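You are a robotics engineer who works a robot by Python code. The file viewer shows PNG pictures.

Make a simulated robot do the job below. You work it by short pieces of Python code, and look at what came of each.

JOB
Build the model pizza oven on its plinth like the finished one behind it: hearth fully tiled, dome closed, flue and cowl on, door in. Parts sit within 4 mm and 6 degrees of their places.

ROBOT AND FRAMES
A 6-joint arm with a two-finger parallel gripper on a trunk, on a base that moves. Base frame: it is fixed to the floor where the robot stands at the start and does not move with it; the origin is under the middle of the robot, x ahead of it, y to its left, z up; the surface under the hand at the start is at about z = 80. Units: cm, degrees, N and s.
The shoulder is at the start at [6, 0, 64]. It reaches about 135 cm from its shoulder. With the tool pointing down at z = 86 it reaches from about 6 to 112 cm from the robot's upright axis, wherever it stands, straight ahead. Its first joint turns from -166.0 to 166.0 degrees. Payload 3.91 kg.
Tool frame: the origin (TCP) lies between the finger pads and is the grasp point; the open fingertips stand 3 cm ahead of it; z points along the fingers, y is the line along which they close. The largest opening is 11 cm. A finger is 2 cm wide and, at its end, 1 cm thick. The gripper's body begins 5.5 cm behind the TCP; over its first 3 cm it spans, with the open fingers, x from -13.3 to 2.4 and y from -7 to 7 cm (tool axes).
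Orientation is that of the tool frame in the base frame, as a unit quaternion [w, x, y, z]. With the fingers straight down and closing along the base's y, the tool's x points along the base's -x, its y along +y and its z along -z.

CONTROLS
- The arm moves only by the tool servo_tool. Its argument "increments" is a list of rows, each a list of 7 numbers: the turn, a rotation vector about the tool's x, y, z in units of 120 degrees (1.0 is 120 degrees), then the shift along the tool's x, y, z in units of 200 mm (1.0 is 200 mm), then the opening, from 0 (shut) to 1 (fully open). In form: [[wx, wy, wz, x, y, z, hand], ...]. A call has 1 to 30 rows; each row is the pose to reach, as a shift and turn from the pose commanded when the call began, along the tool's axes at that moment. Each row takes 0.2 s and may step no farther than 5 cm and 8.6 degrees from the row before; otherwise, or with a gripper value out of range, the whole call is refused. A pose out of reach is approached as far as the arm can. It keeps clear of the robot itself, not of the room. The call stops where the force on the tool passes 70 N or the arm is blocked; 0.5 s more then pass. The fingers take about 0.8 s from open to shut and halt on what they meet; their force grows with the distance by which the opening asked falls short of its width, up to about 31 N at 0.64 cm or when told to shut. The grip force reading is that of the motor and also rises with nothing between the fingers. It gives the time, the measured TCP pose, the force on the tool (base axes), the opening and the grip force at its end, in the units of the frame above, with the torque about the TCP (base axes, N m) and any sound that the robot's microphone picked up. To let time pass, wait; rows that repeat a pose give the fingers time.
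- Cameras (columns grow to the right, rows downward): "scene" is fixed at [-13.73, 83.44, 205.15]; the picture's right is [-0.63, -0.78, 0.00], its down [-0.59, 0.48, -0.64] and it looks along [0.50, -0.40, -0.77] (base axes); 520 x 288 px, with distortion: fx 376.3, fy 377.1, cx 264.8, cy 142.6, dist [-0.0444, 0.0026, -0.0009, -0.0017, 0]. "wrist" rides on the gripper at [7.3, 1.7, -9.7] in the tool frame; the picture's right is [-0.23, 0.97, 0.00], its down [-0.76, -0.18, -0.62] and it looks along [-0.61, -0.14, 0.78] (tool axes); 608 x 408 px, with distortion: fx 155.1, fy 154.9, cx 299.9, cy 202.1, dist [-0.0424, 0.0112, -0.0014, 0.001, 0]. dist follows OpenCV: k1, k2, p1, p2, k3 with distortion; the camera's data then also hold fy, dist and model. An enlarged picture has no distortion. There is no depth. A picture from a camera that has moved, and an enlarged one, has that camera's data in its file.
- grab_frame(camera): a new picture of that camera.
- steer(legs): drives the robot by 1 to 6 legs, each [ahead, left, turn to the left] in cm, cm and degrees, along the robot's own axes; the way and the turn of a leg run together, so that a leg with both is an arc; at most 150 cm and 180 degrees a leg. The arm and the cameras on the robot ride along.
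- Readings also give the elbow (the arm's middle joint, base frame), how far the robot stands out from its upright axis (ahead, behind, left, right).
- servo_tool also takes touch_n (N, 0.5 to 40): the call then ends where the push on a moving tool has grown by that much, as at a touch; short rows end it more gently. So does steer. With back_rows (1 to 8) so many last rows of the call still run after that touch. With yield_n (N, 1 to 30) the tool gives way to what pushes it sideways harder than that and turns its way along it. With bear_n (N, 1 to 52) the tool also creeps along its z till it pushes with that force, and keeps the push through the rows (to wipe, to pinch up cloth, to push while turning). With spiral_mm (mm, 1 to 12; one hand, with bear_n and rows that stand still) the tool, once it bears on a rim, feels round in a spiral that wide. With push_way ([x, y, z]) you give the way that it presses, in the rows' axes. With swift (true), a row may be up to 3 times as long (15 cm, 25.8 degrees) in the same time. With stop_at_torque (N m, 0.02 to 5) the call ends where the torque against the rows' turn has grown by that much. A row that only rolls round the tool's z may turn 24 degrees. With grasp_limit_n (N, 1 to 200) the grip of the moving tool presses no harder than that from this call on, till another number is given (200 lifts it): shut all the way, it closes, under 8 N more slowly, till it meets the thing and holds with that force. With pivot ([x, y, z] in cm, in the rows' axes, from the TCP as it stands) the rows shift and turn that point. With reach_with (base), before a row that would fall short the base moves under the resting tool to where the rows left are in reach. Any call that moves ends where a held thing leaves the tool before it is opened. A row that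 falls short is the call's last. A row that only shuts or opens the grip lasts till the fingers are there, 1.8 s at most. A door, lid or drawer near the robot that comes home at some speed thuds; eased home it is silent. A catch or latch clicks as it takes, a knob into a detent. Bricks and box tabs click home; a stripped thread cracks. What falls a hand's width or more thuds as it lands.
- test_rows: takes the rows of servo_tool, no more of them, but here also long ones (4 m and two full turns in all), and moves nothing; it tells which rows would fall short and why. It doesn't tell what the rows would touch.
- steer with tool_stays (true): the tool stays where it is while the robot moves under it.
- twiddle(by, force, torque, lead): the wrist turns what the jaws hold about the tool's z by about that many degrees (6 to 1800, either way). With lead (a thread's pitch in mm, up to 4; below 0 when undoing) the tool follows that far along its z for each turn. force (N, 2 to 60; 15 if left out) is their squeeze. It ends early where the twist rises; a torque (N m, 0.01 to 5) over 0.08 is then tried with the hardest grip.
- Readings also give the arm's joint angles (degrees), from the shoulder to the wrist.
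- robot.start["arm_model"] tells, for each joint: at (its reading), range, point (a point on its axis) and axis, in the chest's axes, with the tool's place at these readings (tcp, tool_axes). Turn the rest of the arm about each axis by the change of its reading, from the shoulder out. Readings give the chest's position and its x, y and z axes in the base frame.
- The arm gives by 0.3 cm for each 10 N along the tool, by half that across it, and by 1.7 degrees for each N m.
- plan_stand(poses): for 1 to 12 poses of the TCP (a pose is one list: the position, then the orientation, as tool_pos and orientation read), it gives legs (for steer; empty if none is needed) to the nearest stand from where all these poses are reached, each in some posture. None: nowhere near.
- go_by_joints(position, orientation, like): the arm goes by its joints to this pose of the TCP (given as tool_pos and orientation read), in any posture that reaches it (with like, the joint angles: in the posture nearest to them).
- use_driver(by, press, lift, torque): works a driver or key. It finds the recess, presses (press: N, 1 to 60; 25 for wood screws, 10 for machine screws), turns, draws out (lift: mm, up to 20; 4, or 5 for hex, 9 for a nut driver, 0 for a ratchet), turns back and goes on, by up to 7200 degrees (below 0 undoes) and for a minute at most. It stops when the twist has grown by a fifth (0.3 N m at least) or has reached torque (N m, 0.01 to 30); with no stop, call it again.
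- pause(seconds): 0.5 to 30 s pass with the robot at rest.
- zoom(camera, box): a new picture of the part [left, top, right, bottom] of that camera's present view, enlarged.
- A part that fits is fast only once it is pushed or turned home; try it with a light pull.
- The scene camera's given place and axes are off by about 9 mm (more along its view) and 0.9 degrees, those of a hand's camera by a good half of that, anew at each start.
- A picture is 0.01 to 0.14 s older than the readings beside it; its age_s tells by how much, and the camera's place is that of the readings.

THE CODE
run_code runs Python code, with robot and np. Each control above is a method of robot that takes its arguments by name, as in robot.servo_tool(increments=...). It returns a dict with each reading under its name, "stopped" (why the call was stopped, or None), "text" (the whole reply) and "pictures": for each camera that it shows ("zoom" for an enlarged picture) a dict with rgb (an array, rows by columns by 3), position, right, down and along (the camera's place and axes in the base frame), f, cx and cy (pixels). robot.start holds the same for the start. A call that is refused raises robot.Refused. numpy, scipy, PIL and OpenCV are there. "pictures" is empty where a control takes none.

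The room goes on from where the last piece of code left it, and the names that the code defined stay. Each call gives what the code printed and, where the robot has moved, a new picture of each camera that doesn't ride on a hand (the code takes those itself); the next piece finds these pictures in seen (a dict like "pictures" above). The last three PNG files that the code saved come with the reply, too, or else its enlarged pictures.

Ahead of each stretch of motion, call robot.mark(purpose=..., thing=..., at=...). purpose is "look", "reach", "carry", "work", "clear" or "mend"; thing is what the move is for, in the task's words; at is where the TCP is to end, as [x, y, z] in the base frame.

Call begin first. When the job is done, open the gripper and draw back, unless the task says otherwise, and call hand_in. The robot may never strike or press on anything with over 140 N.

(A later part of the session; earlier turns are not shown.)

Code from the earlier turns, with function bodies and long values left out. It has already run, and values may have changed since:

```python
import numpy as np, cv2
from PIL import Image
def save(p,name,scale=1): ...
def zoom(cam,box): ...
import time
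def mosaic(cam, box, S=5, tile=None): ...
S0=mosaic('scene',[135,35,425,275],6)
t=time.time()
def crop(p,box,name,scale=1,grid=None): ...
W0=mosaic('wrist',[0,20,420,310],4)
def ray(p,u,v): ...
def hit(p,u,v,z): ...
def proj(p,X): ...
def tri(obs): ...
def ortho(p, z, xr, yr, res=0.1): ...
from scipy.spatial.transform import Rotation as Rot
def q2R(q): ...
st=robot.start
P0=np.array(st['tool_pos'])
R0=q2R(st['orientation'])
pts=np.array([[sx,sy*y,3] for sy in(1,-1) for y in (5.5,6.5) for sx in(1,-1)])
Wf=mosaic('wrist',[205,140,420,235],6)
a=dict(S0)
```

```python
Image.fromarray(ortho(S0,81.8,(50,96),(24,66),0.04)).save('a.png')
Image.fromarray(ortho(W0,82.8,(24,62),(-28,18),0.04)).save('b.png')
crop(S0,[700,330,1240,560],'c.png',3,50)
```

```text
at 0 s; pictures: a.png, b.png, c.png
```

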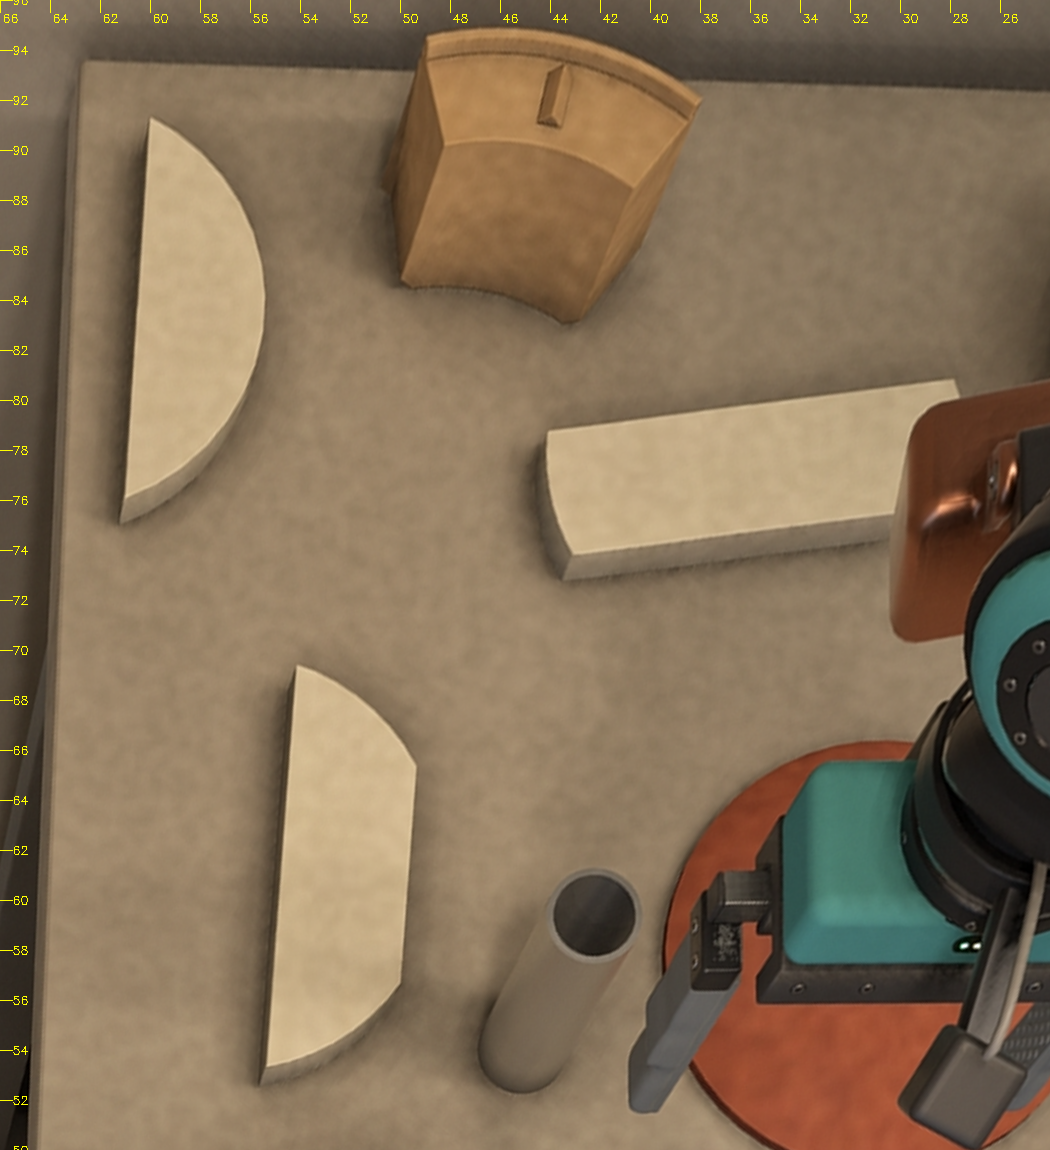

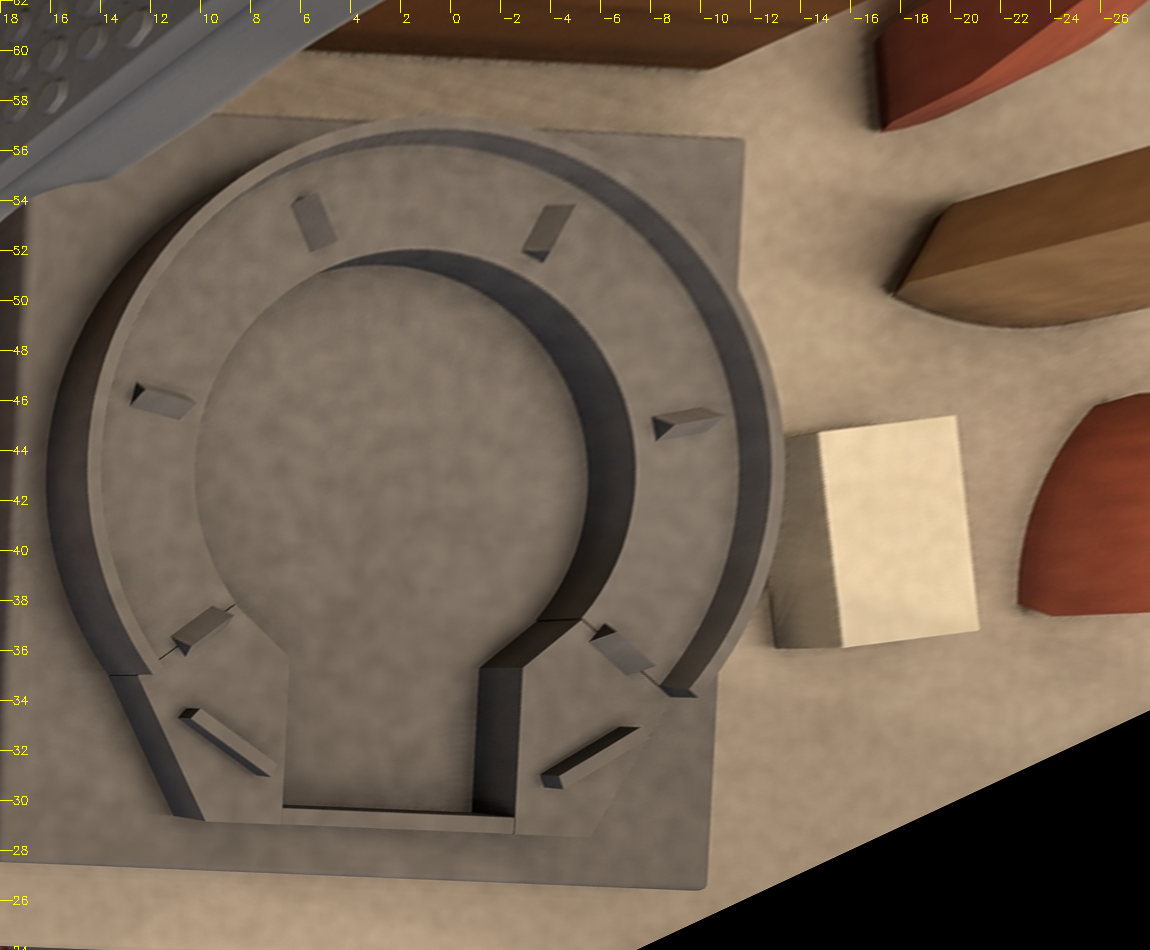

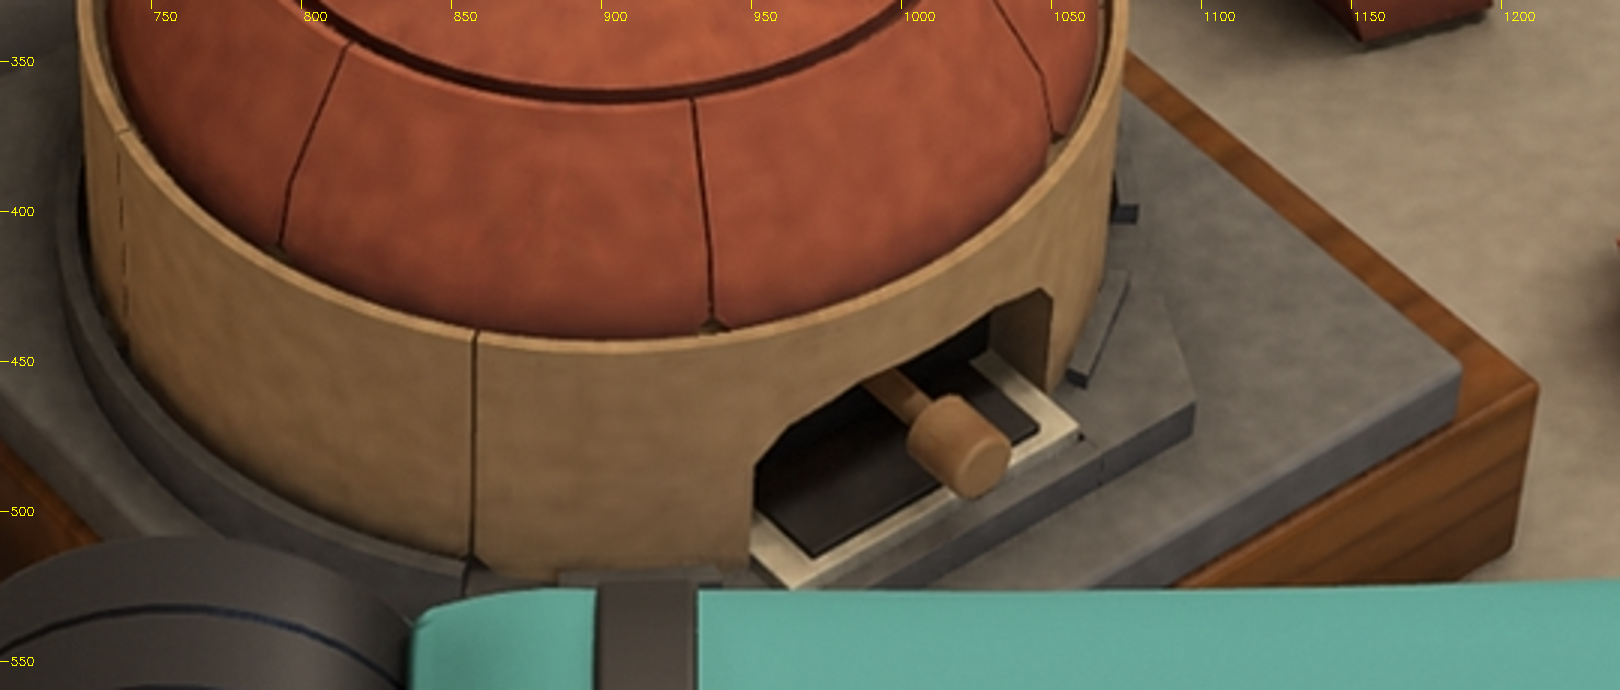

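```python
print('baseboard',hit(S0,3,1423,0),hit(S0,305,1230,0))
print('table back',hit(S0,75,748,80),hit(S0,1345,95,80))
from scipy.spatial.transform import Slerp
from scipy.interpolate import CubicSpline
RD=np.diag([-1.,1,-1])
def Rz(a): return Rot.from_euler('z',a,degrees=True).as_matrix()
def Rx(a): return Rot.from_euler('x',a,degrees=True).as_matrix()
def Ry(a): return Rot.from_euler('y',a,degrees=True).as_matrix()
def RT(psi,tx=0,ty=0): return Rz(psi)@RD@Rx(tx)@Ry(ty)
def ang(R):
    M=RD.T@R  # = Rz(-psi) Rx(tx) Ry(ty)
    a=Rot.from_matrix(M).as_euler('ZXY',degrees=True); return np.array([-a[0],a[1],a[2]])
class G: pass
G.last=robot.start; G.psi=0.0; G.log=[]
def upd(r):
    G.last=r; G.P=np.array(r['tool_pos'],float); G.R=q2R(r['orientation']); G.w=r['width']
    a=ang(G.R); a[0]+=360*round((G.psi-a[0])/360); G.psi=a[0]; G.a=a
upd(robot.start); G.hand=1.0
G.Pc=G.P.copy(); G.ac=np.array([0.,0,0])
def show(r):
    print('t',r['clock'],'P',np.array(r['tool_pos']),'ang',G.a,'F',r['force'],'T',r['torque'],'w',r['width'],'gf',r['gripper_force'],'stop',r['stopped'],'J',r['joint angles'])
    for l in r['text'].split('\n'):
        if not any(l.startswith(k) for k in ['clock','tool_pos','orientation','force:','torque:','width','gripper_force','joint angles','elbow','robot x','stands out','chest']): print('   >',l)
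def path(wps,start=None,vmax=4.2,wmax=7.8,blend=4.0,acc=1.6):
    """wps: list of (x,y,z,psi,tx,ty,hand). Straight legs with rounded corners and eased ends; returns rows of states"""
    s0=np.r_[G.P,G.a,G.hand] if start is None else np.array(start,float)
    W=[s0]+[np.array(w,float) for w in wps]
    def dist(a,b):
        da=b[3:6]-a[3:6]
        return max(np.linalg.norm(b[:3]-a[:3])/vmax,np.linalg.norm(da)/wmax,abs(b[6]-a[6])/0.3,1e-6)
    pts=[W[0]]
    for i in range(1,len(W)-1):
        a,b,c=W[i-1],W[i],W[i+1]
        la=np.linalg.norm(b[:3]-a[:3]); lc=np.linalg.norm(c[:3]-b[:3])
        bl=blend[i-1] if hasattr(blend,'__len__') else blend
        fa=min(0.5,bl/max(la,1e-6)); fc=min(0.5,bl/max(lc,1e-6))
        p,q=b+(a-b)*fa,b+(c-b)*fc
        for t in np.linspace(0,1,21): pts.append((1-t)**2*p+2*t*(1-t)*b+t*t*q)
    pts.append(W[-1]); pts=np.array(pts)
    s=np.r_[0,np.cumsum([dist(pts[i],pts[i+1]) for i in range(len(pts)-1)])]
    L=s[-1]; ta=acc
    if L>=ta: T=L+ta
    else: ta=np.sqrt(L*acc); T=2*ta
    n=max(1,int(np.ceil(T))); out=[]
    for k in range(1,n+1):
        t=T*k/n; v=L/(T-ta)
        u=0.5*v*t*t/ta if t<ta else (L-0.5*v*(T-t)**2/ta if t>T-ta else v*(t-ta/2))
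        out.append([np.interp(u,s,pts[:,j]) for j in range(7)])
    return np.array(out)
def torows(states,P,R):
    rows=[]
    for s in states:
        Rr=R.T@RT(*s[3:6]); rv=Rot.from_matrix(Rr).as_rotvec(degrees=True)
        rows.append([*(rv/120),*(R.T@(s[:3]-P)/20),float(np.clip(s[6],0,1))])
    return [[float(v) for v in r] for r in rows]
def run(states,quiet=False,**kw):
    P,R=G.P.copy(),G.R.copy()
    i=0; n=len(states); nch=int(np.ceil(n/30)); ch=int(np.ceil(n/nch))
    while i<n:
        st=states[i:i+ch]
        r=robot.servo_tool(increments=torows(st,P,R),**kw)
        G.psi=st[-1][3]; upd(r); G.hand=st[-1][6]; G.log.append((st[-1].copy(),r['tool_pos'],r['orientation']))
        if r['stopped']: break
        P,R=st[-1][:3].copy(),RT(*st[-1][3:6]); i+=ch
    if not quiet: show(r)
    return r
def go(*wps,pk={},**kw): return run(path(list(wps),**pk),**kw)
st=path([(59,39,102,-40,0,0,0.9),(76.8,36,94,-83,0,0,0.8)])
print(st)
print(robot.test_rows(increments=torows(st,G.P,G.R))['text'])
```

```text
baseboard [96.57 90.76  0.  ] [95.75 59.02  0.  ]
table back [95.05 62.2  80.  ] [ 90.9  -64.25  80.  ]
[[ 42.88  41.85 104.38  -2.16   0.     0.11   0.99]
 [ 45.56  41.37 103.99  -8.45   0.     0.09   0.98]
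 [ 48.69  40.82 103.52 -15.79   0.     0.07   0.96]
 [ 51.82  40.27 103.06 -23.14   0.     0.05   0.94]
 [ 54.95  39.72 102.6  -30.48   0.     0.03   0.92]
 [ 58.06  39.17 101.98 -37.83   0.     0.01   0.91]
 [ 61.14  38.64 100.99 -45.17   0.     0.     0.89]
 [ 64.18  38.13  99.67 -52.52   0.     0.     0.87]
 [ 67.22  37.61  98.3  -59.86   0.     0.     0.85]
 [ 70.26  37.1   96.94 -67.21   0.     0.     0.84]
 [ 73.3   36.59  95.57 -74.55   0.     0.     0.82]
 [ 75.91  36.15  94.4  -80.84   0.     0.     0.81]
 [ 76.8   36.    94.   -83.     0.     0.     0.8 ]]
every row is in reach
at 0 s; pictures: scene
```

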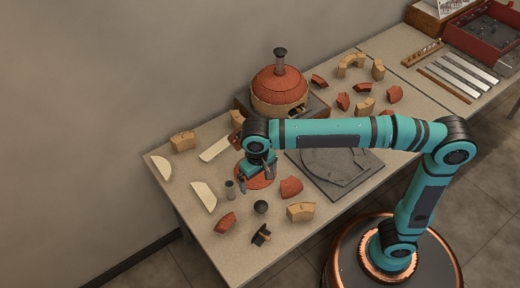

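```python
robot.mark(purpose='reach',thing='middle hearth tile',at=[76.8,36,83.6])
r=go((59,39,103,-40,0,0,0.9))
def wm(box=[0,0,608,300],S=4):
    p=mosaic('wrist',box,S); p['P']=G.P.copy(); p['R']=G.R.copy(); p['w']=G.w; return p
W0['P']=P0;W0['R']=R0;Wf['P']=P0;Wf['R']=R0
W1=wm([0,0,520,300]); save(W1,'W1.png')
np.set_printoptions(precision=3)
print(G.R.T@(W1['position']-G.P), G.R.T@W1['right'],G.R.T@W1['down'],G.R.T@W1['along'])
print(R0.T@(W0['position']-P0), R0.T@W0['right'],R0.T@W0['down'],R0.T@W0['along'])
np.set_printoptions(precision=2)
S1=mosaic('scene',[135,35,425,275],6); S1['P']=G.P.copy(); S1['R']=G.R.copy(); save(S1,'S1.png')
print(W1['rgb'].shape,S1['cx'],S1['cy'])
```

```text
t 3.0 P [ 58.83  38.68 103.33] ang [-39.88   0.     0.  ] F [0.6, 0.8, -0.2] T [-0.02, 0.0, 0.02] w 9.96 gf 0.0 stop None J [-36.3, 5.4, 0.0, 87.8, -0.1, 86.5, 76.2]
   > joints allow a turn about the tool's z of: [90.0, -240.0]
[ 7.38   1.783 -9.76 ] [-0.227  0.974 -0.002] [-0.761 -0.179 -0.623] [-0.607 -0.14   0.782]
[ 7.2    1.9   -9.886] [-0.226  0.974  0.002] [-0.763 -0.176 -0.623] [-0.606 -0.142  0.783]
(1314, 2256, 3) 813.0 668.0
at 3 s; pictures: scene, S1.png
```

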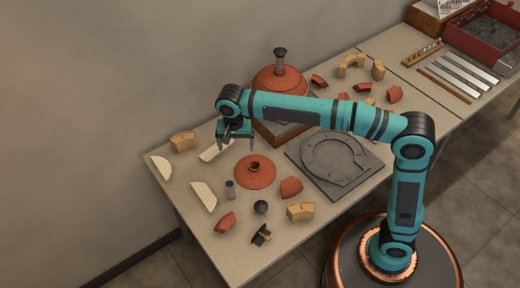

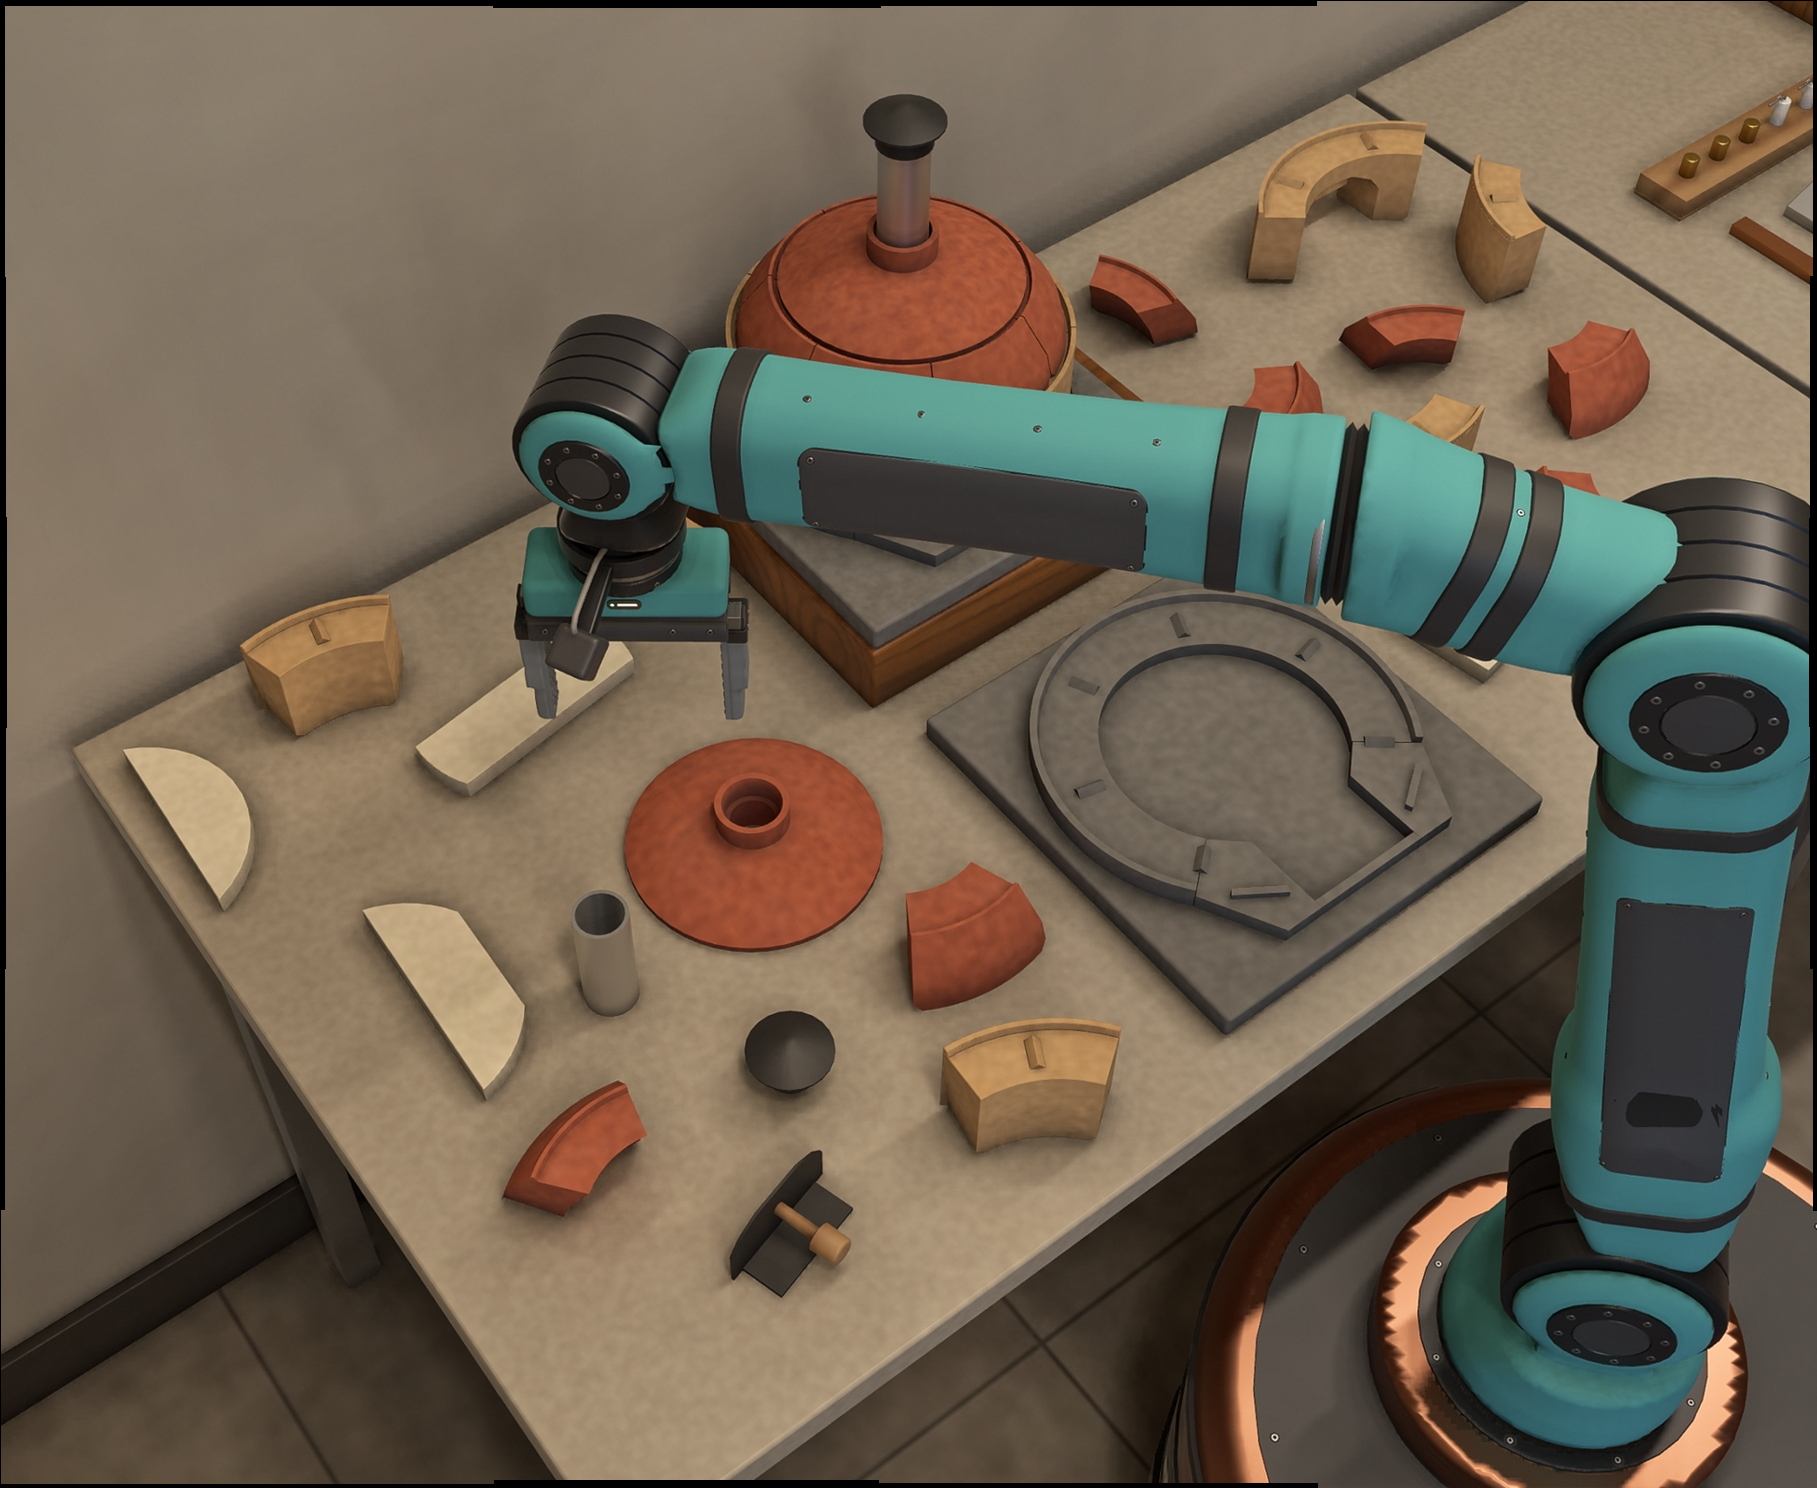

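```python
crop(W1,[0,0,W1['rgb'].shape[1],W1['rgb'].shape[0]],'a.png',0.8)
def hp(a,s1=1.0,s2=8):
    g=np.log(cv2.cvtColor(a,cv2.COLOR_RGB2GRAY).astype(np.float32)+5)
    return cv2.GaussianBlur(g,(0,0),s1)-cv2.GaussianBlur(g,(0,0),s2)
ims=[np.clip(128+hp(ortho(p,80.5,(25,80),(15,65),0.1))*4000,0,255).astype(np.uint8) for p in (S1,W0,W1)]
Image.fromarray(np.hstack(ims)).save('b.png')
```

```text
at 3 s; pictures: a.png, b.png
```

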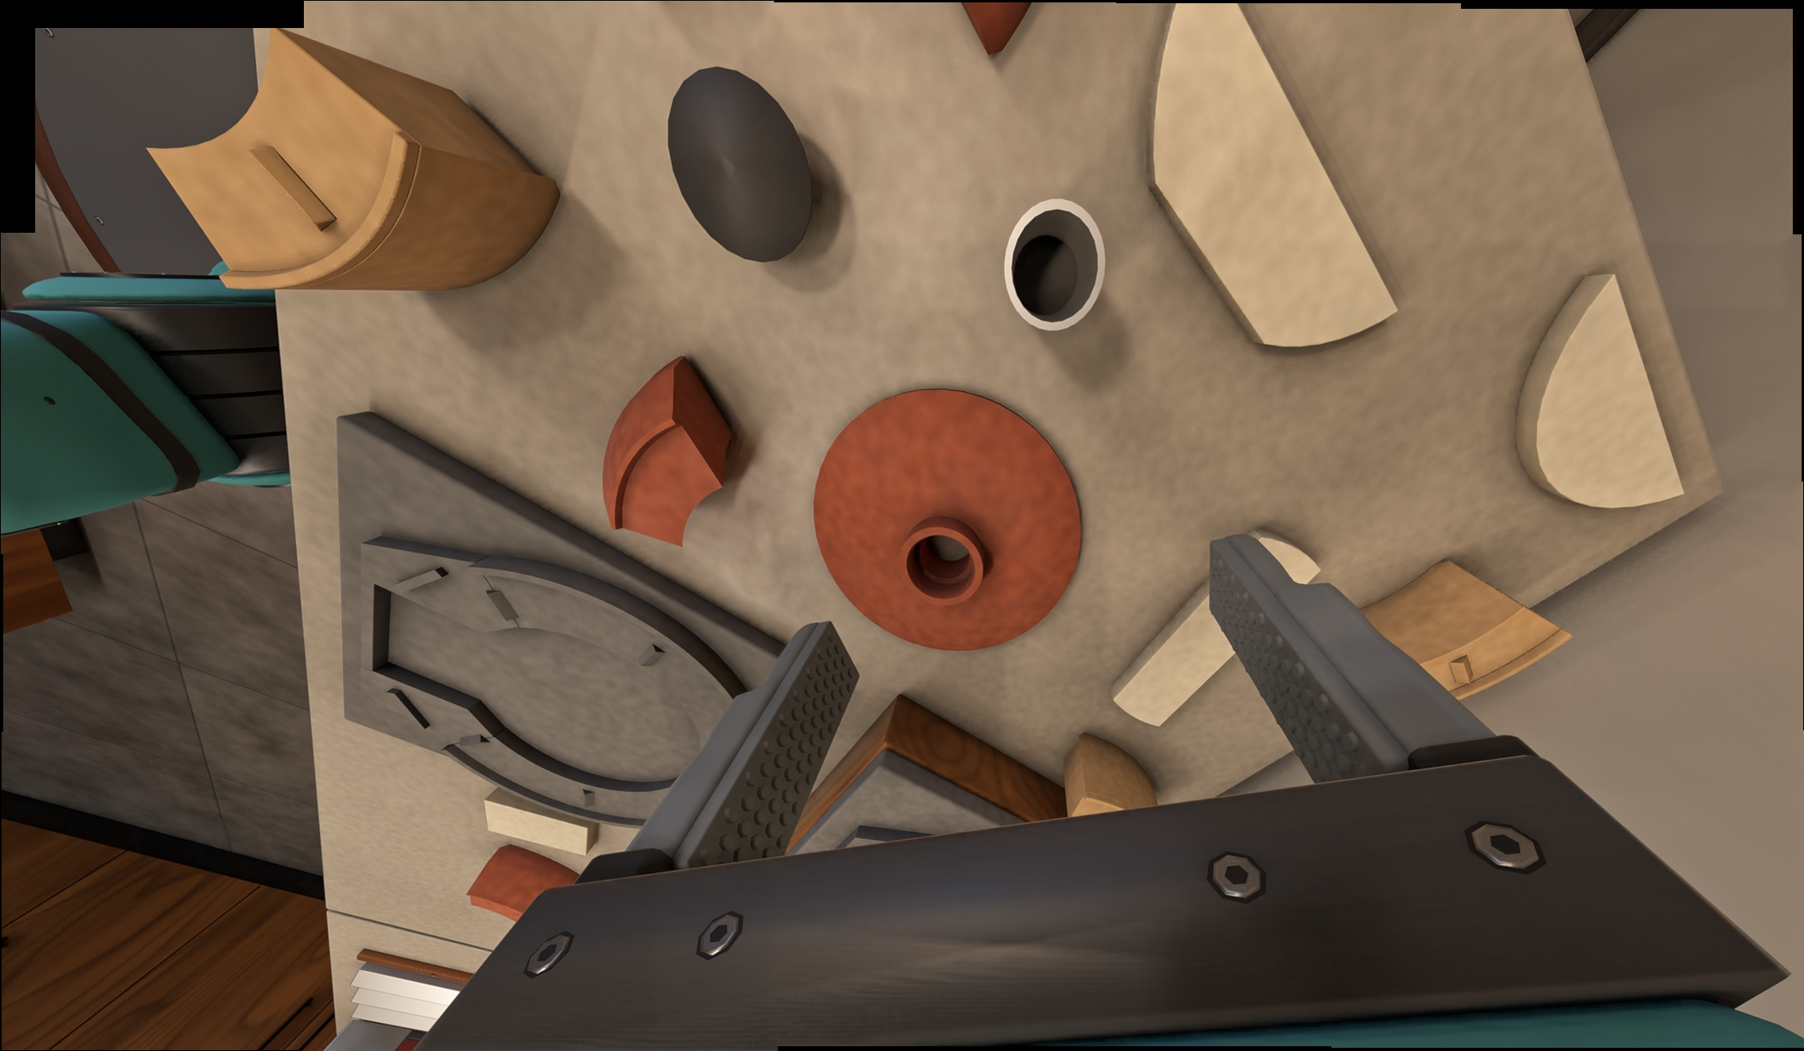

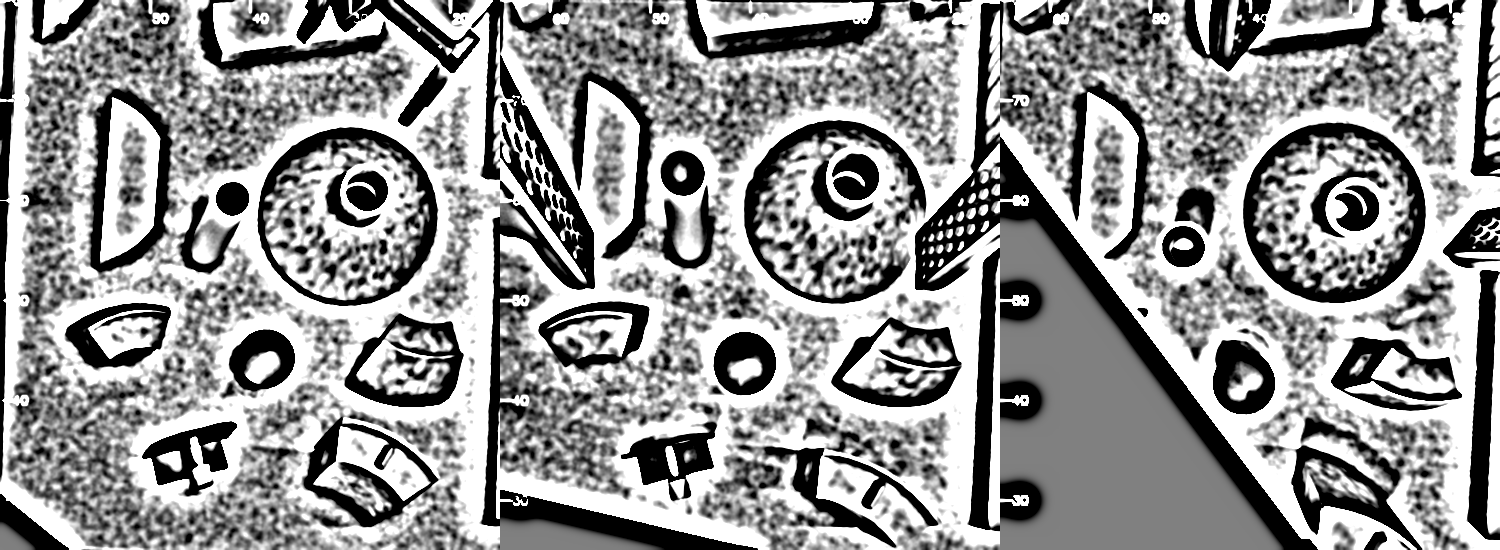

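```python
print(G.last['text'])
G.C=np.array([59,39,103,-40,0,0,0.9]); W0['C']=np.array([41.96,42.01,104.52,0,0,0.11,1]); W1['C']=G.C.copy()
G.hist=[(W0['C'].copy(),robot.start),(G.C.copy(),G.last)]
def run(states,quiet=False,**kw):
    i=0; n=len(states); nch=int(np.ceil(n/30)); ch=int(np.ceil(n/nch))
    while i<n:
        st=states[i:i+ch]
        r=robot.servo_tool(increments=torows(st,G.C[:3],RT(*G.C[3:6])),**kw)
        G.psi=st[-1][3]; upd(r); G.C=np.array(st[-1],float)
        G.hist.append((G.C.copy(),{k:v for k,v in r.items() if k!='pictures'}))
        if r['stopped']:
            print('!!! STOPPED',r['stopped']); G.C[:3]=G.P-G.off; G.C[3:6]=G.a; break
        i+=ch
    if not quiet: show(r); print('   read-cmd',G.P-G.C[:3],G.a-G.C[3:6])
    return r
G.off=np.zeros(3)
def go(*wps,pk={},**kw): return run(path(list(wps),start=G.C,**pk),**kw)
def wm(box=[0,0,608,300],S=4):
    p=mosaic('wrist',box,S); p['P']=G.P.copy(); p['R']=G.R.copy(); p['w']=G.w; p['C']=G.C.copy(); return p
r=go((77,36.3,94,-83,0,0,0.72))
print(r['text'])
W2=wm([0,0,560,300])
crop(W2,[0,0,W2['rgb'].shape[1],W2['rgb'].shape[0]],'a.png',0.75)
print(G.R.T@(W2['position']-G.P))
S2=mosaic('scene',[135,35,425,275],6); S2['C']=G.C.copy(); save(S2,'S2.png')
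```

```text
clock: 3.0
tool_pos: [58.83, 38.68, 103.33]
orientation: [0.0, 0.341, 0.94, 0.0]
force: [0.6, 0.8, -0.2]
torque: [-0.02, 0.0, 0.02]
width: 9.96
gripper_force: 0.0
joint angles: [-36.3, 5.4, 0.0, 87.8, -0.1, 86.5, 76.2]
elbow: [14.45, 6.07, 122.45]
joints allow a turn about the tool's z of: [90.0, -240.0]
robot x, y, heading: [0.21, -0.04, -0.1]
stands out: [70.3, 30.5, 47.3, 30.5]
chest position: [6.17, 0.24, 63.87]
chest axes: [[1.0, 0.0, -0.0029], [0.0, 1.0, -0.0015], [0.0029, 0.0015, 1.0]]
t 5.3 P [76.75 36.17 94.56] ang [-83.11   0.16   0.01] F [0.0, 0.4, 0.0] T [0.02, -0.01, 0.01] w 8.0 gf 0.0 stop None J [-27.0, 19.5, 0.0, 78.3, 0.1, 82.0, 110.1]
   > joints allow a turn about the tool's z of: [60.0, -280.0]
   read-cmd [-0.25 -0.13  0.56] [-0.11  0.16  0.01]
clock: 5.3
tool_pos: [76.75, 36.17, 94.56]
orientation: [-0.001, 0.663, 0.748, -0.001]
force: [0.0, 0.4, 0.0]
torque: [0.02, -0.01, 0.01]
width: 8.0
gripper_force: 0.0
joint angles: [-27.0, 19.5, 0.0, 78.3, 0.1, 82.0, 110.1]
elbow: [27.18, 10.92, 117.92]
joints allow a turn about the tool's z of: [60.0, -280.0]
robot x, y, heading: [0.21, -0.04, -0.1]
stands out: [82.8, 30.5, 46.3, 30.5]
chest position: [6.33, 0.07, 63.96]
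chest axes: [[1.0, 0.0, -0.0042], [0.0, 1.0, -0.0017], [0.0042, 0.0017, 1.0]]
[ 7.32  1.74 -9.76]
at 5 s; pictures: scene, a.png, S2.png
```

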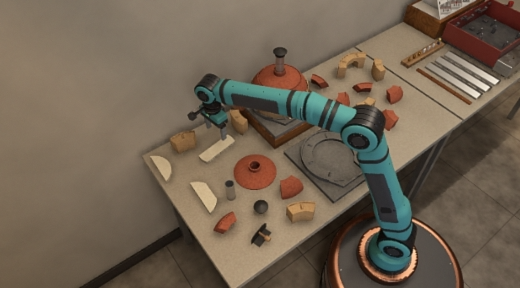

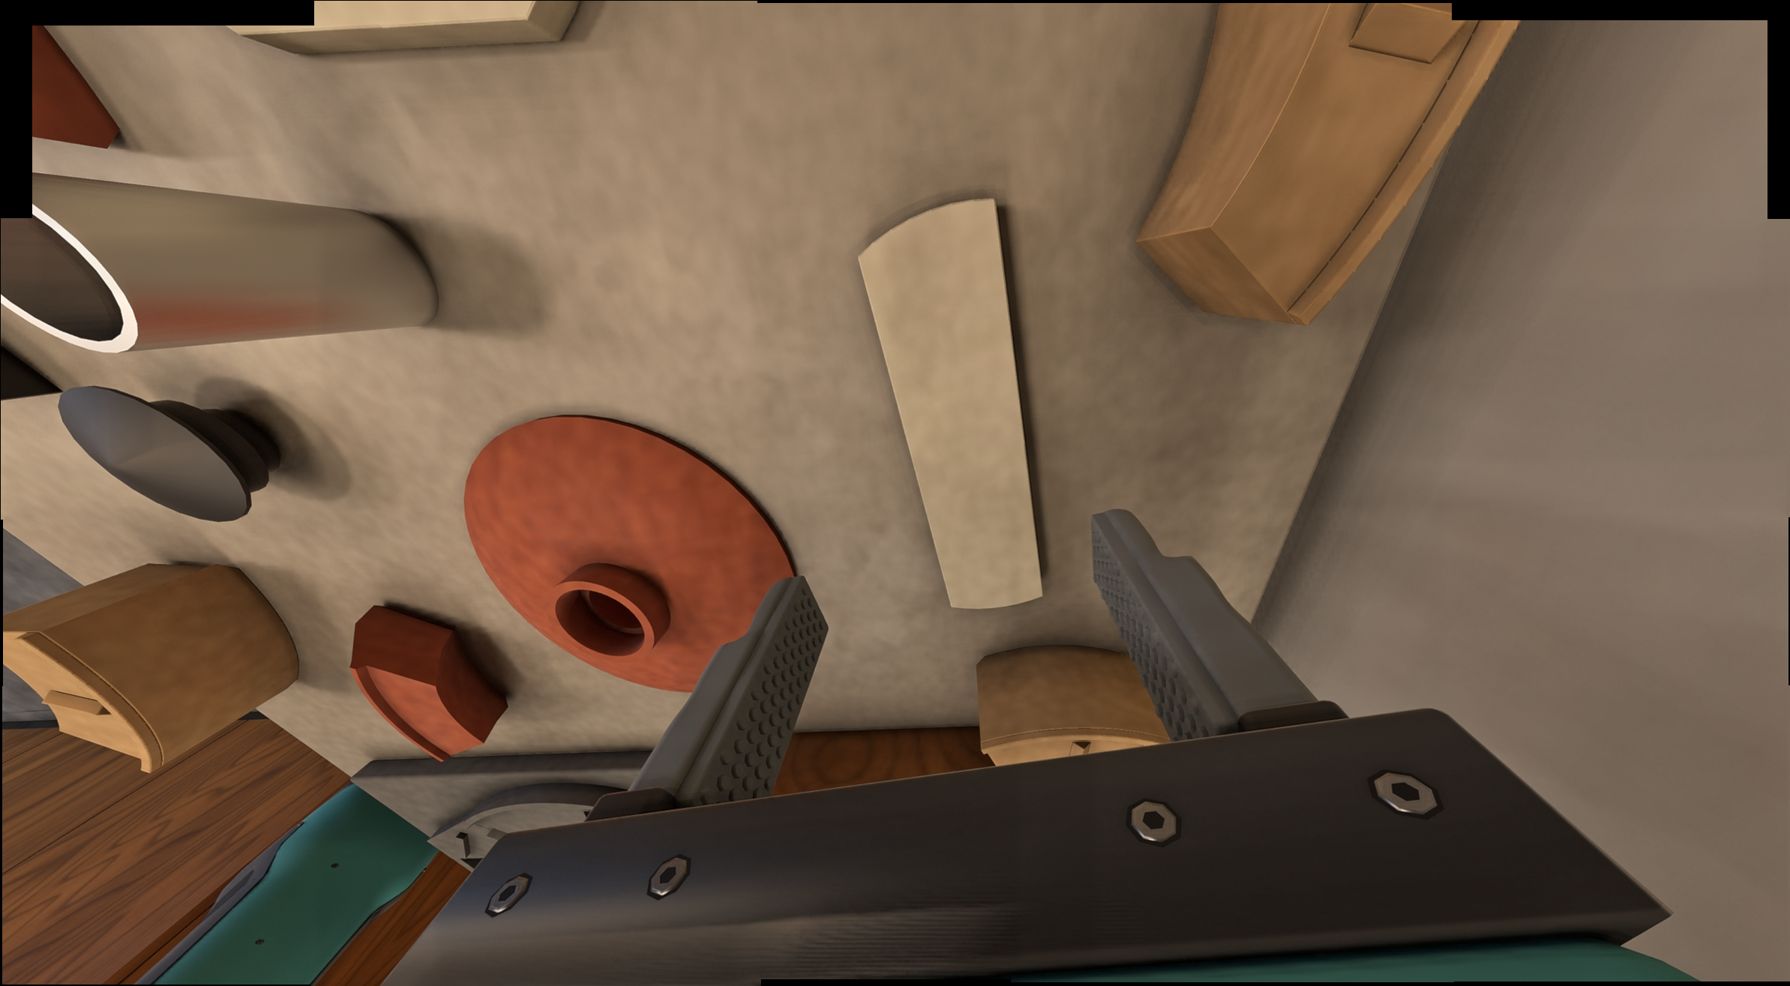

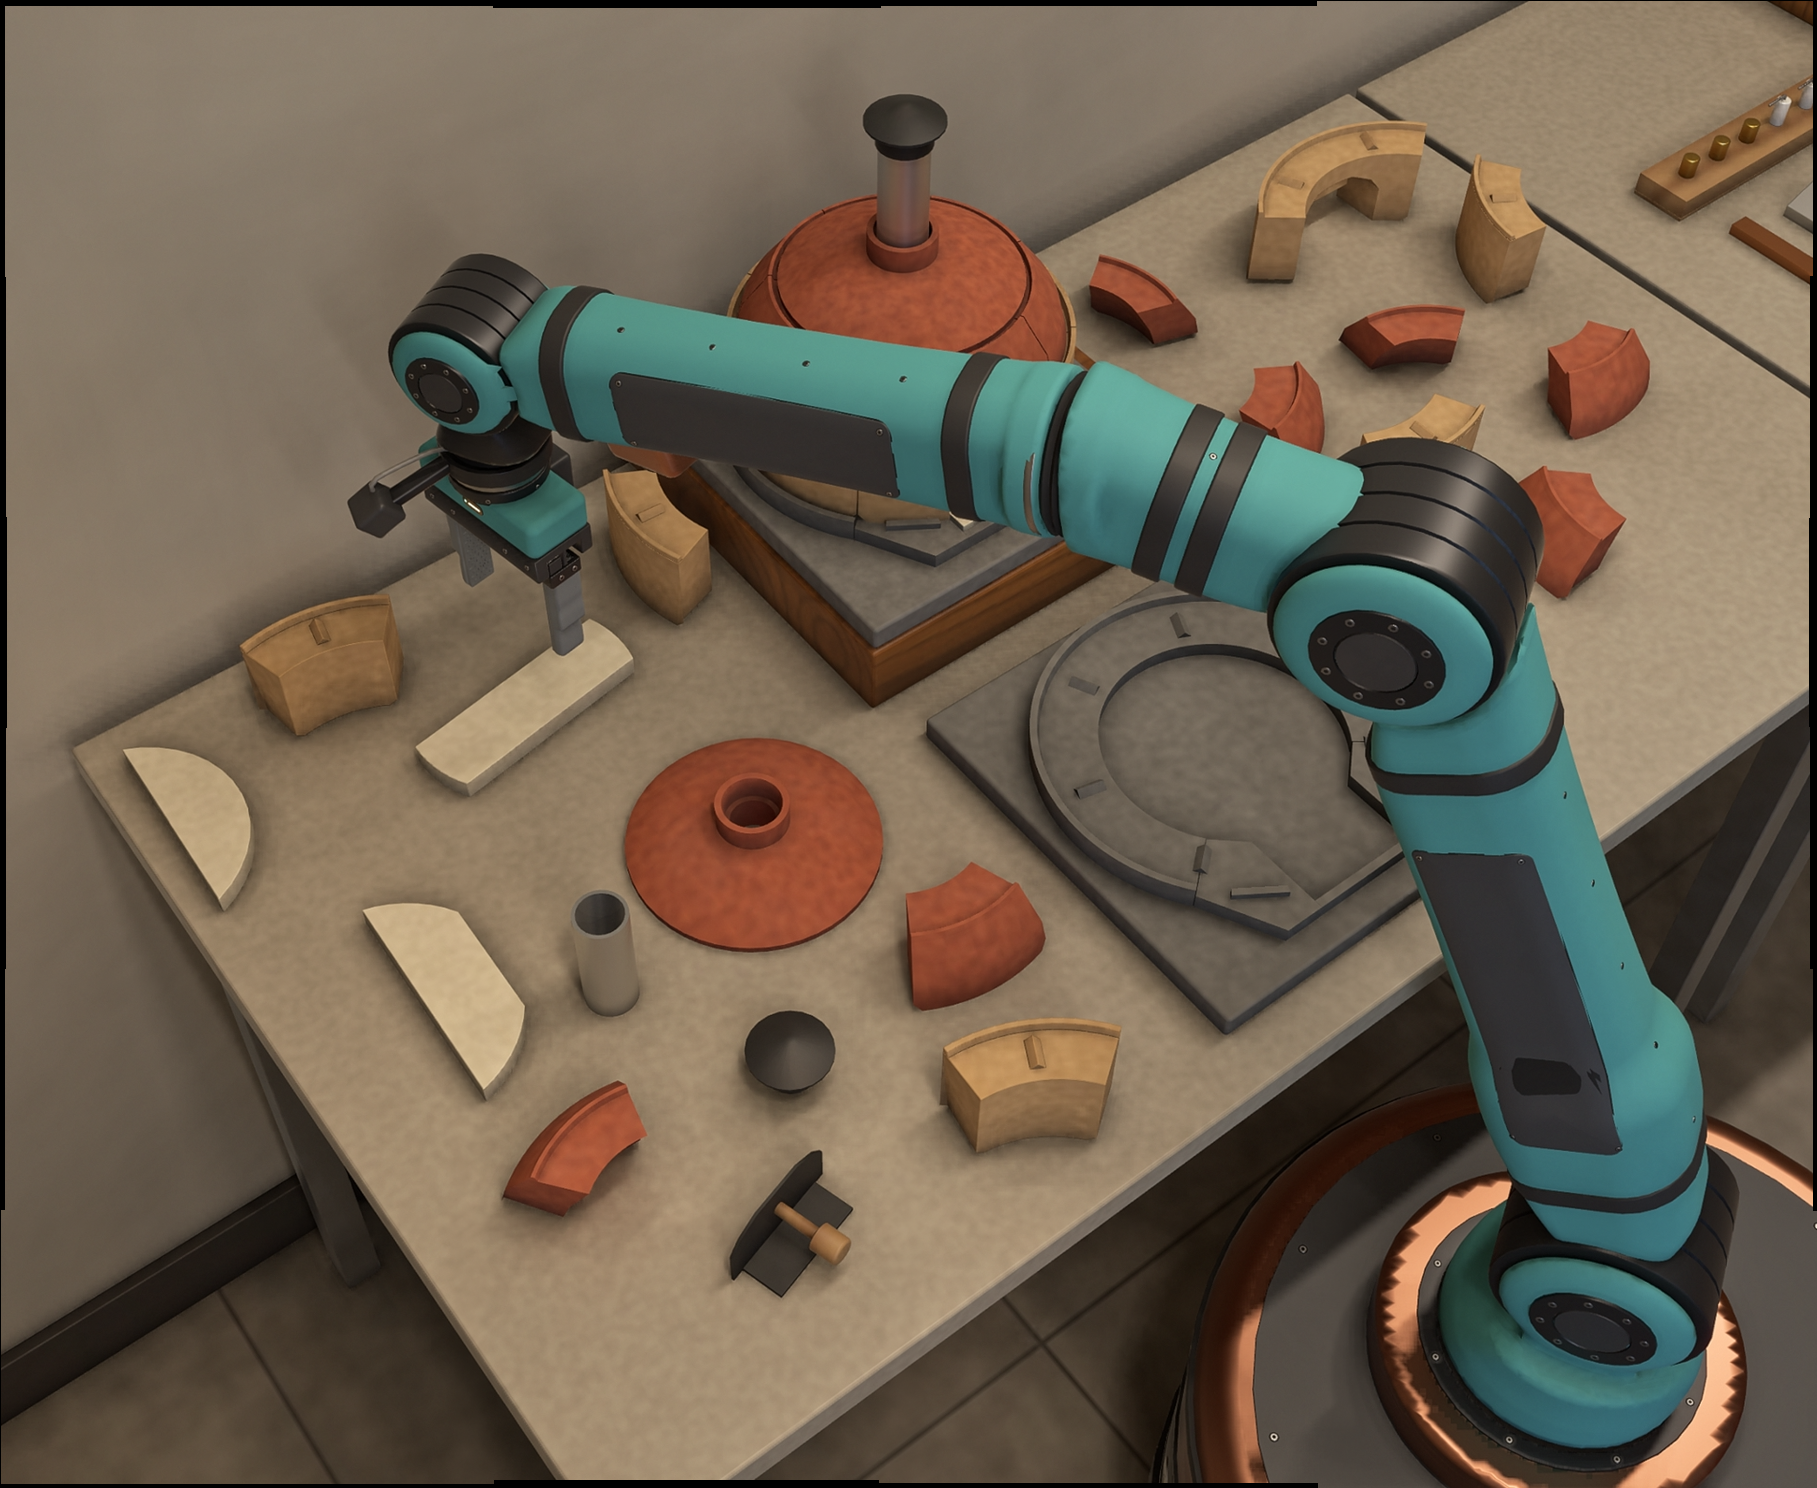

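```python
from scipy.optimize import least_squares
def camR(p): return np.array([p['right'],p['down'],p['along']]).T
def setcam(p,pos,R):
    if 'pos0' not in p: p['pos0']=np.array(p['position'],float); p['R0']=Rot.from_matrix(camR(p)).as_matrix()
    p['position']=np.array(pos,float); p['right'],p['down'],p['along']=R[:,0].copy(),R[:,1].copy(),R[:,2].copy()
def orth(p,z,xr,yr,res):
    xs=np.arange(xr[1],xr[0],-res); ys=np.arange(yr[1],yr[0],-res)
    X=np.stack(np.broadcast_arrays(xs[:,None],ys[None,:],z),-1)
    uv=proj(p,X).astype(np.float32); uv[((X-p['position'])@p['along'])<1]=-100
    return cv2.remap(p['rgb'],uv[...,0],uv[...,1],cv2.INTER_LINEAR)
XR,YR,RES=(20,96),(-66,66),0.1
def feat(p,z):
    a=orth(p,z,XR,YR,RES); f=a.astype(np.float32)+1
    g=np.log(f.mean(2)+3)
    h=cv2.GaussianBlur(g,(0,0),1.2)-cv2.GaussianBlur(g,(0,0),4)
    rg=f[...,0]/f[...,1]; gb=f[...,1]/f[...,2]
    ok=(rg>1.05)&(rg<1.26)&(gb>1.1)&(gb<1.36)&(f.mean(2)>55)&(np.abs(h)<0.03)
    ok=cv2.erode(ok.astype(np.uint8),np.ones((5,5),np.uint8))>0
    return np.where(ok,h,0).astype(np.float32),ok
def match(pa,pb,z,sr=25,hw=16,step=16,thr=0.6,fa=None):
    A,ma=feat(pa,z) if fa is None else fa; B,mb=feat(pb,z); out=[]
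    for i in range(hw+sr,A.shape[0]-hw-sr,step):
        for j in range(hw+sr,A.shape[1]-hw-sr,step):
            if ma[i-hw:i+hw+1,j-hw:j+hw+1].mean()<0.9 or mb[i-hw:i+hw+1,j-hw:j+hw+1].mean()<0.5: continue
            c=cv2.matchTemplate(B[i-hw-sr:i+hw+sr+1,j-hw-sr:j+hw+sr+1],A[i-hw:i+hw+1,j-hw:j+hw+1],cv2.TM_CCOEFF_NORMED)
            _,m,_,(x,y)=cv2.minMaxLoc(c)
            if m<thr or x in(0,2*sr) or y in(0,2*sr): continue
            dx=0.5*(c[y,x-1]-c[y,x+1])/(c[y,x-1]-2*m+c[y,x+1]); dy=0.5*(c[y-1,x]-c[y+1,x])/(c[y-1,x]-2*m+c[y+1,x])
            Xa=[XR[1]-i*RES,YR[1]-j*RES,z]; Xb=[XR[1]-(i+y-sr+dy)*RES,YR[1]-(j+x-sr+dx)*RES,z]
            out.append([*proj(pa,Xa),*proj(pb,Xb),m,Xb[0]-Xa[0],Xb[1]-Xa[1]])
    return np.array(out).reshape(-1,7)
for p in (S0,S1,S2,W0,W1,W2,Wf): setcam(p,p['position'],Rot.from_matrix(camR(p)).as_matrix())
V={'S0':S0,'S1':S1,'S2':S2,'W0':W0,'W1':W1,'W2':W2}
pairs=[('S1','W0'),('S1','W1'),('S2','W2'),('W0','W1'),('W1','W2'),('W0','W2')]
M={}
for a,b in pairs:
    M[a,b]=m=match(V[a],V[b],80.3)
    print(a,b,len(m),np.median(m[:,4:],0) if len(m) else None, np.std(m[:,5:],0) if len(m) else None)
```

```text
S1 W0 264 [0.86 0.11 1.41] [0.53 0.38]
S1 W1 160 [0.88 0.63 1.49] [0.67 0.41]
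S2 W2 88 [0.77 0.36 1.44] [0.45 0.24]
W0 W1 176 [ 0.86 -0.18  0.11] [0.45 0.12]
W1 W2 67 [ 0.73 -0.23  0.01] [0.22 0.09]
W0 W2 77 [ 0.74 -0.35  0.15] [0.11 0.11]
at 5 s; pictures: none, as the robot has not moved
```

```python
def rv(v): return Rot.from_rotvec(np.radians(v)).as_matrix()
def hitv(pos,R,p,uv,z):
    d=np.c_[(uv[:,0]-p['cx'])/p['f'],(uv[:,1]-p['cy'])/p['f'],np.ones(len(uv))]@R.T
    return pos+d*((z-pos[2])/d[:,2])[:,None]
HE0=np.array([7.3,1.76,-9.76])
def BA(V,M,verbose=True,zprior=None,heprior=None):
    wn=[k for k in V if k[0]=='W']
    def unpack(x):
        out={}
        for k,p in V.items():
            if k[0]=='S': out[k]=(p['pos0']+x[1:4],rv(x[4:7])@p['R0'])
            else:
                i=13+6*wn.index(k); d=x[i:i+6]; Rt=p['R']
                base=0.5*(p['pos0']+p['P']+Rt@HE0)
                out[k]=(base+Rt@x[7:10]+d[:3],rv(d[3:])@rv(Rt@x[10:13])@p['R0'])
        return out
    def res(x):
        c=unpack(x); r=[]
        for (a,b),m in M.items():
            if len(m)==0: continue
            e=(hitv(*c[a],V[a],m[:,:2],x[0])-hitv(*c[b],V[b],m[:,2:4],x[0]))[:,:2].ravel()/0.03
            r.append(np.sign(e)*np.sqrt(4*np.log1p(e*e/4)))
        r+= [x[1:4]/0.8,x[4:7]/0.7,x[7:10]/0.35,x[10:13]/0.4,(x[13:].reshape(-1,6)/np.array([.1,.1,.1,.12,.12,.12])).ravel(),[(x[0]-80)/1.0]]
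        if zprior: r.append([(x[0]-zprior[0])/zprior[1]])
        return np.concatenate(r)
    x0=np.zeros(13+6*len(wn)); x0[0]=80.3
    if hasattr(G,'x'): n=min(len(G.x),len(x0)); x0[:n]=G.x[:n]
    s=least_squares(res,x0); x=s.x; G.x=x
    c=unpack(x)
    for k in V: setcam(V[k],*c[k])
    sd=np.sqrt(np.diag(np.linalg.inv(s.jac.T@s.jac)))
    if verbose:
        print('zt',x[0].round(3),sd[0].round(2),'scene',x[1:7],'HE',x[7:13],'sd',sd[7:13])
        for i,k in enumerate(wn): print(k,x[13+6*i:19+6*i])
        for (a,b),m in M.items():
            if len(m): e=(hitv(*c[a],V[a],m[:,:2],x[0])-hitv(*c[b],V[b],m[:,2:4],x[0]))[:,:2]; print(a,b,len(m),'med err',np.median(np.linalg.norm(e,axis=1)).round(3))
    return x
x=BA(V,M)
for a,b in pairs: M[a,b]=match(V[a],V[b],x[0],sr=5,step=14,thr=0.65)
x=BA(V,M)
```

```text
zt 81.596 0.36 scene [ 1.88 -0.08 -1.74  0.48 -0.54 -1.07] HE [-1.3  -0.19 -0.14  0.35  0.39  0.95] sd [0.15 0.16 0.31 0.07 0.07 0.24]
W0 [ 0.09  0.03 -0.01  0.02 -0.07 -0.03]
W1 [-0.05  0.1  -0.03  0.01  0.06 -0.02]
W2 [-0.07 -0.13  0.06  0.05  0.03 -0.03]
S1 W0 264 med err 0.02
S1 W1 160 med err 0.02
S2 W2 88 med err 0.026
W0 W1 176 med err 0.021
W1 W2 67 med err 0.024
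W0 W2 77 med err 0.022
zt 81.1 0.37 scene [-0.09 -0.55 -0.75  0.48 -0.54 -0.03] HE [-0.71 -0.23 -0.01  0.35  0.38 -0.06] sd [0.16 0.16 0.31 0.07 0.07 0.26]
W0 [ 0.04  0.    0.02  0.02 -0.08 -0.01]
W1 [ 0.02  0.04 -0.    0.01  0.06  0.01]
W2 [-0.06 -0.03 -0.02  0.06  0.02  0.01]
S1 W0 298 med err 0.016
S1 W1 184 med err 0.015
S2 W2 85 med err 0.021
W0 W1 165 med err 0.014
W1 W2 58 med err 0.02
W0 W2 60 med err 0.015
at 5 s; pictures: none, as the robot has not moved
```

```python
x=BA(V,M)
def patch(p,uv,hw=30,s=6,marks=[]):
    u,v=int(round(uv[0])),int(round(uv[1]))
    Mx=np.array([[1/s,0,u-hw],[0,1/s,v-hw]])
    a=cv2.warpAffine(p['rgb'],Mx,(2*hw*s,2*hw*s),flags=cv2.INTER_CUBIC|cv2.WARP_INVERSE_MAP)
    for k in range(-hw,hw):
        if (u+k)%10==0: cv2.line(a,((k+hw)*s,0),((k+hw)*s,6),(255,255,0),1); cv2.putText(a,str(u+k),((k+hw)*s-12,18),0,0.35,(255,255,0),1)
        if (v+k)%10==0: cv2.line(a,(0,(k+hw)*s),(6,(k+hw)*s),(255,255,0),1); cv2.putText(a,str(v+k),(8,(k+hw)*s+4),0,0.35,(255,255,0),1)
    for m in marks: cv2.circle(a,(int(round((m[0]-u+hw)*s)),int(round((m[1]-v+hw)*s))),3,(0,255,0),1)
    return a
rows=[]
for p,w in ((W0,10.99),(W1,9.96),(W2,8.0)):
    row=[]
    for sy in(-1,1):
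        pts=np.array([[1,sy*w/2,3],[-1,sy*w/2,3]]); uv=proj(p,p['P']+pts@p['R'].T)
        row.append(patch(p,uv.mean(0),70,3,uv)); print(uv.ravel())
    rows.append(np.vstack(row))
Image.fromarray(np.hstack(rows)).save('a.png')
```

```text
zt 81.1 0.37 scene [-0.09 -0.55 -0.75  0.48 -0.54 -0.03] HE [-0.71 -0.23 -0.01  0.35  0.38 -0.06] sd [0.16 0.16 0.31 0.07 0.07 0.26]
W0 [ 0.04  0.    0.02  0.02 -0.08 -0.01]
W1 [ 0.02  0.04 -0.    0.01  0.06  0.01]
W2 [-0.06 -0.03 -0.02  0.06  0.02  0.01]
S1 W0 298 med err 0.016
S1 W1 184 med err 0.015
S2 W2 85 med err 0.021
W0 W1 165 med err 0.014
W1 W2 58 med err 0.02
W0 W2 60 med err 0.015
[1031.09  694.05 1067.35  763.2 ]
[1518.87  589.25 1517.44  675.31]
[1052.68  753.91 1087.44  823.07]
[1493.91  659.31 1494.67  743.57]
[1088.59  743.23 1120.27  814.25]
[1444.68  667.21 1448.91  750.42]
at 5 s; pictures: a.png
```

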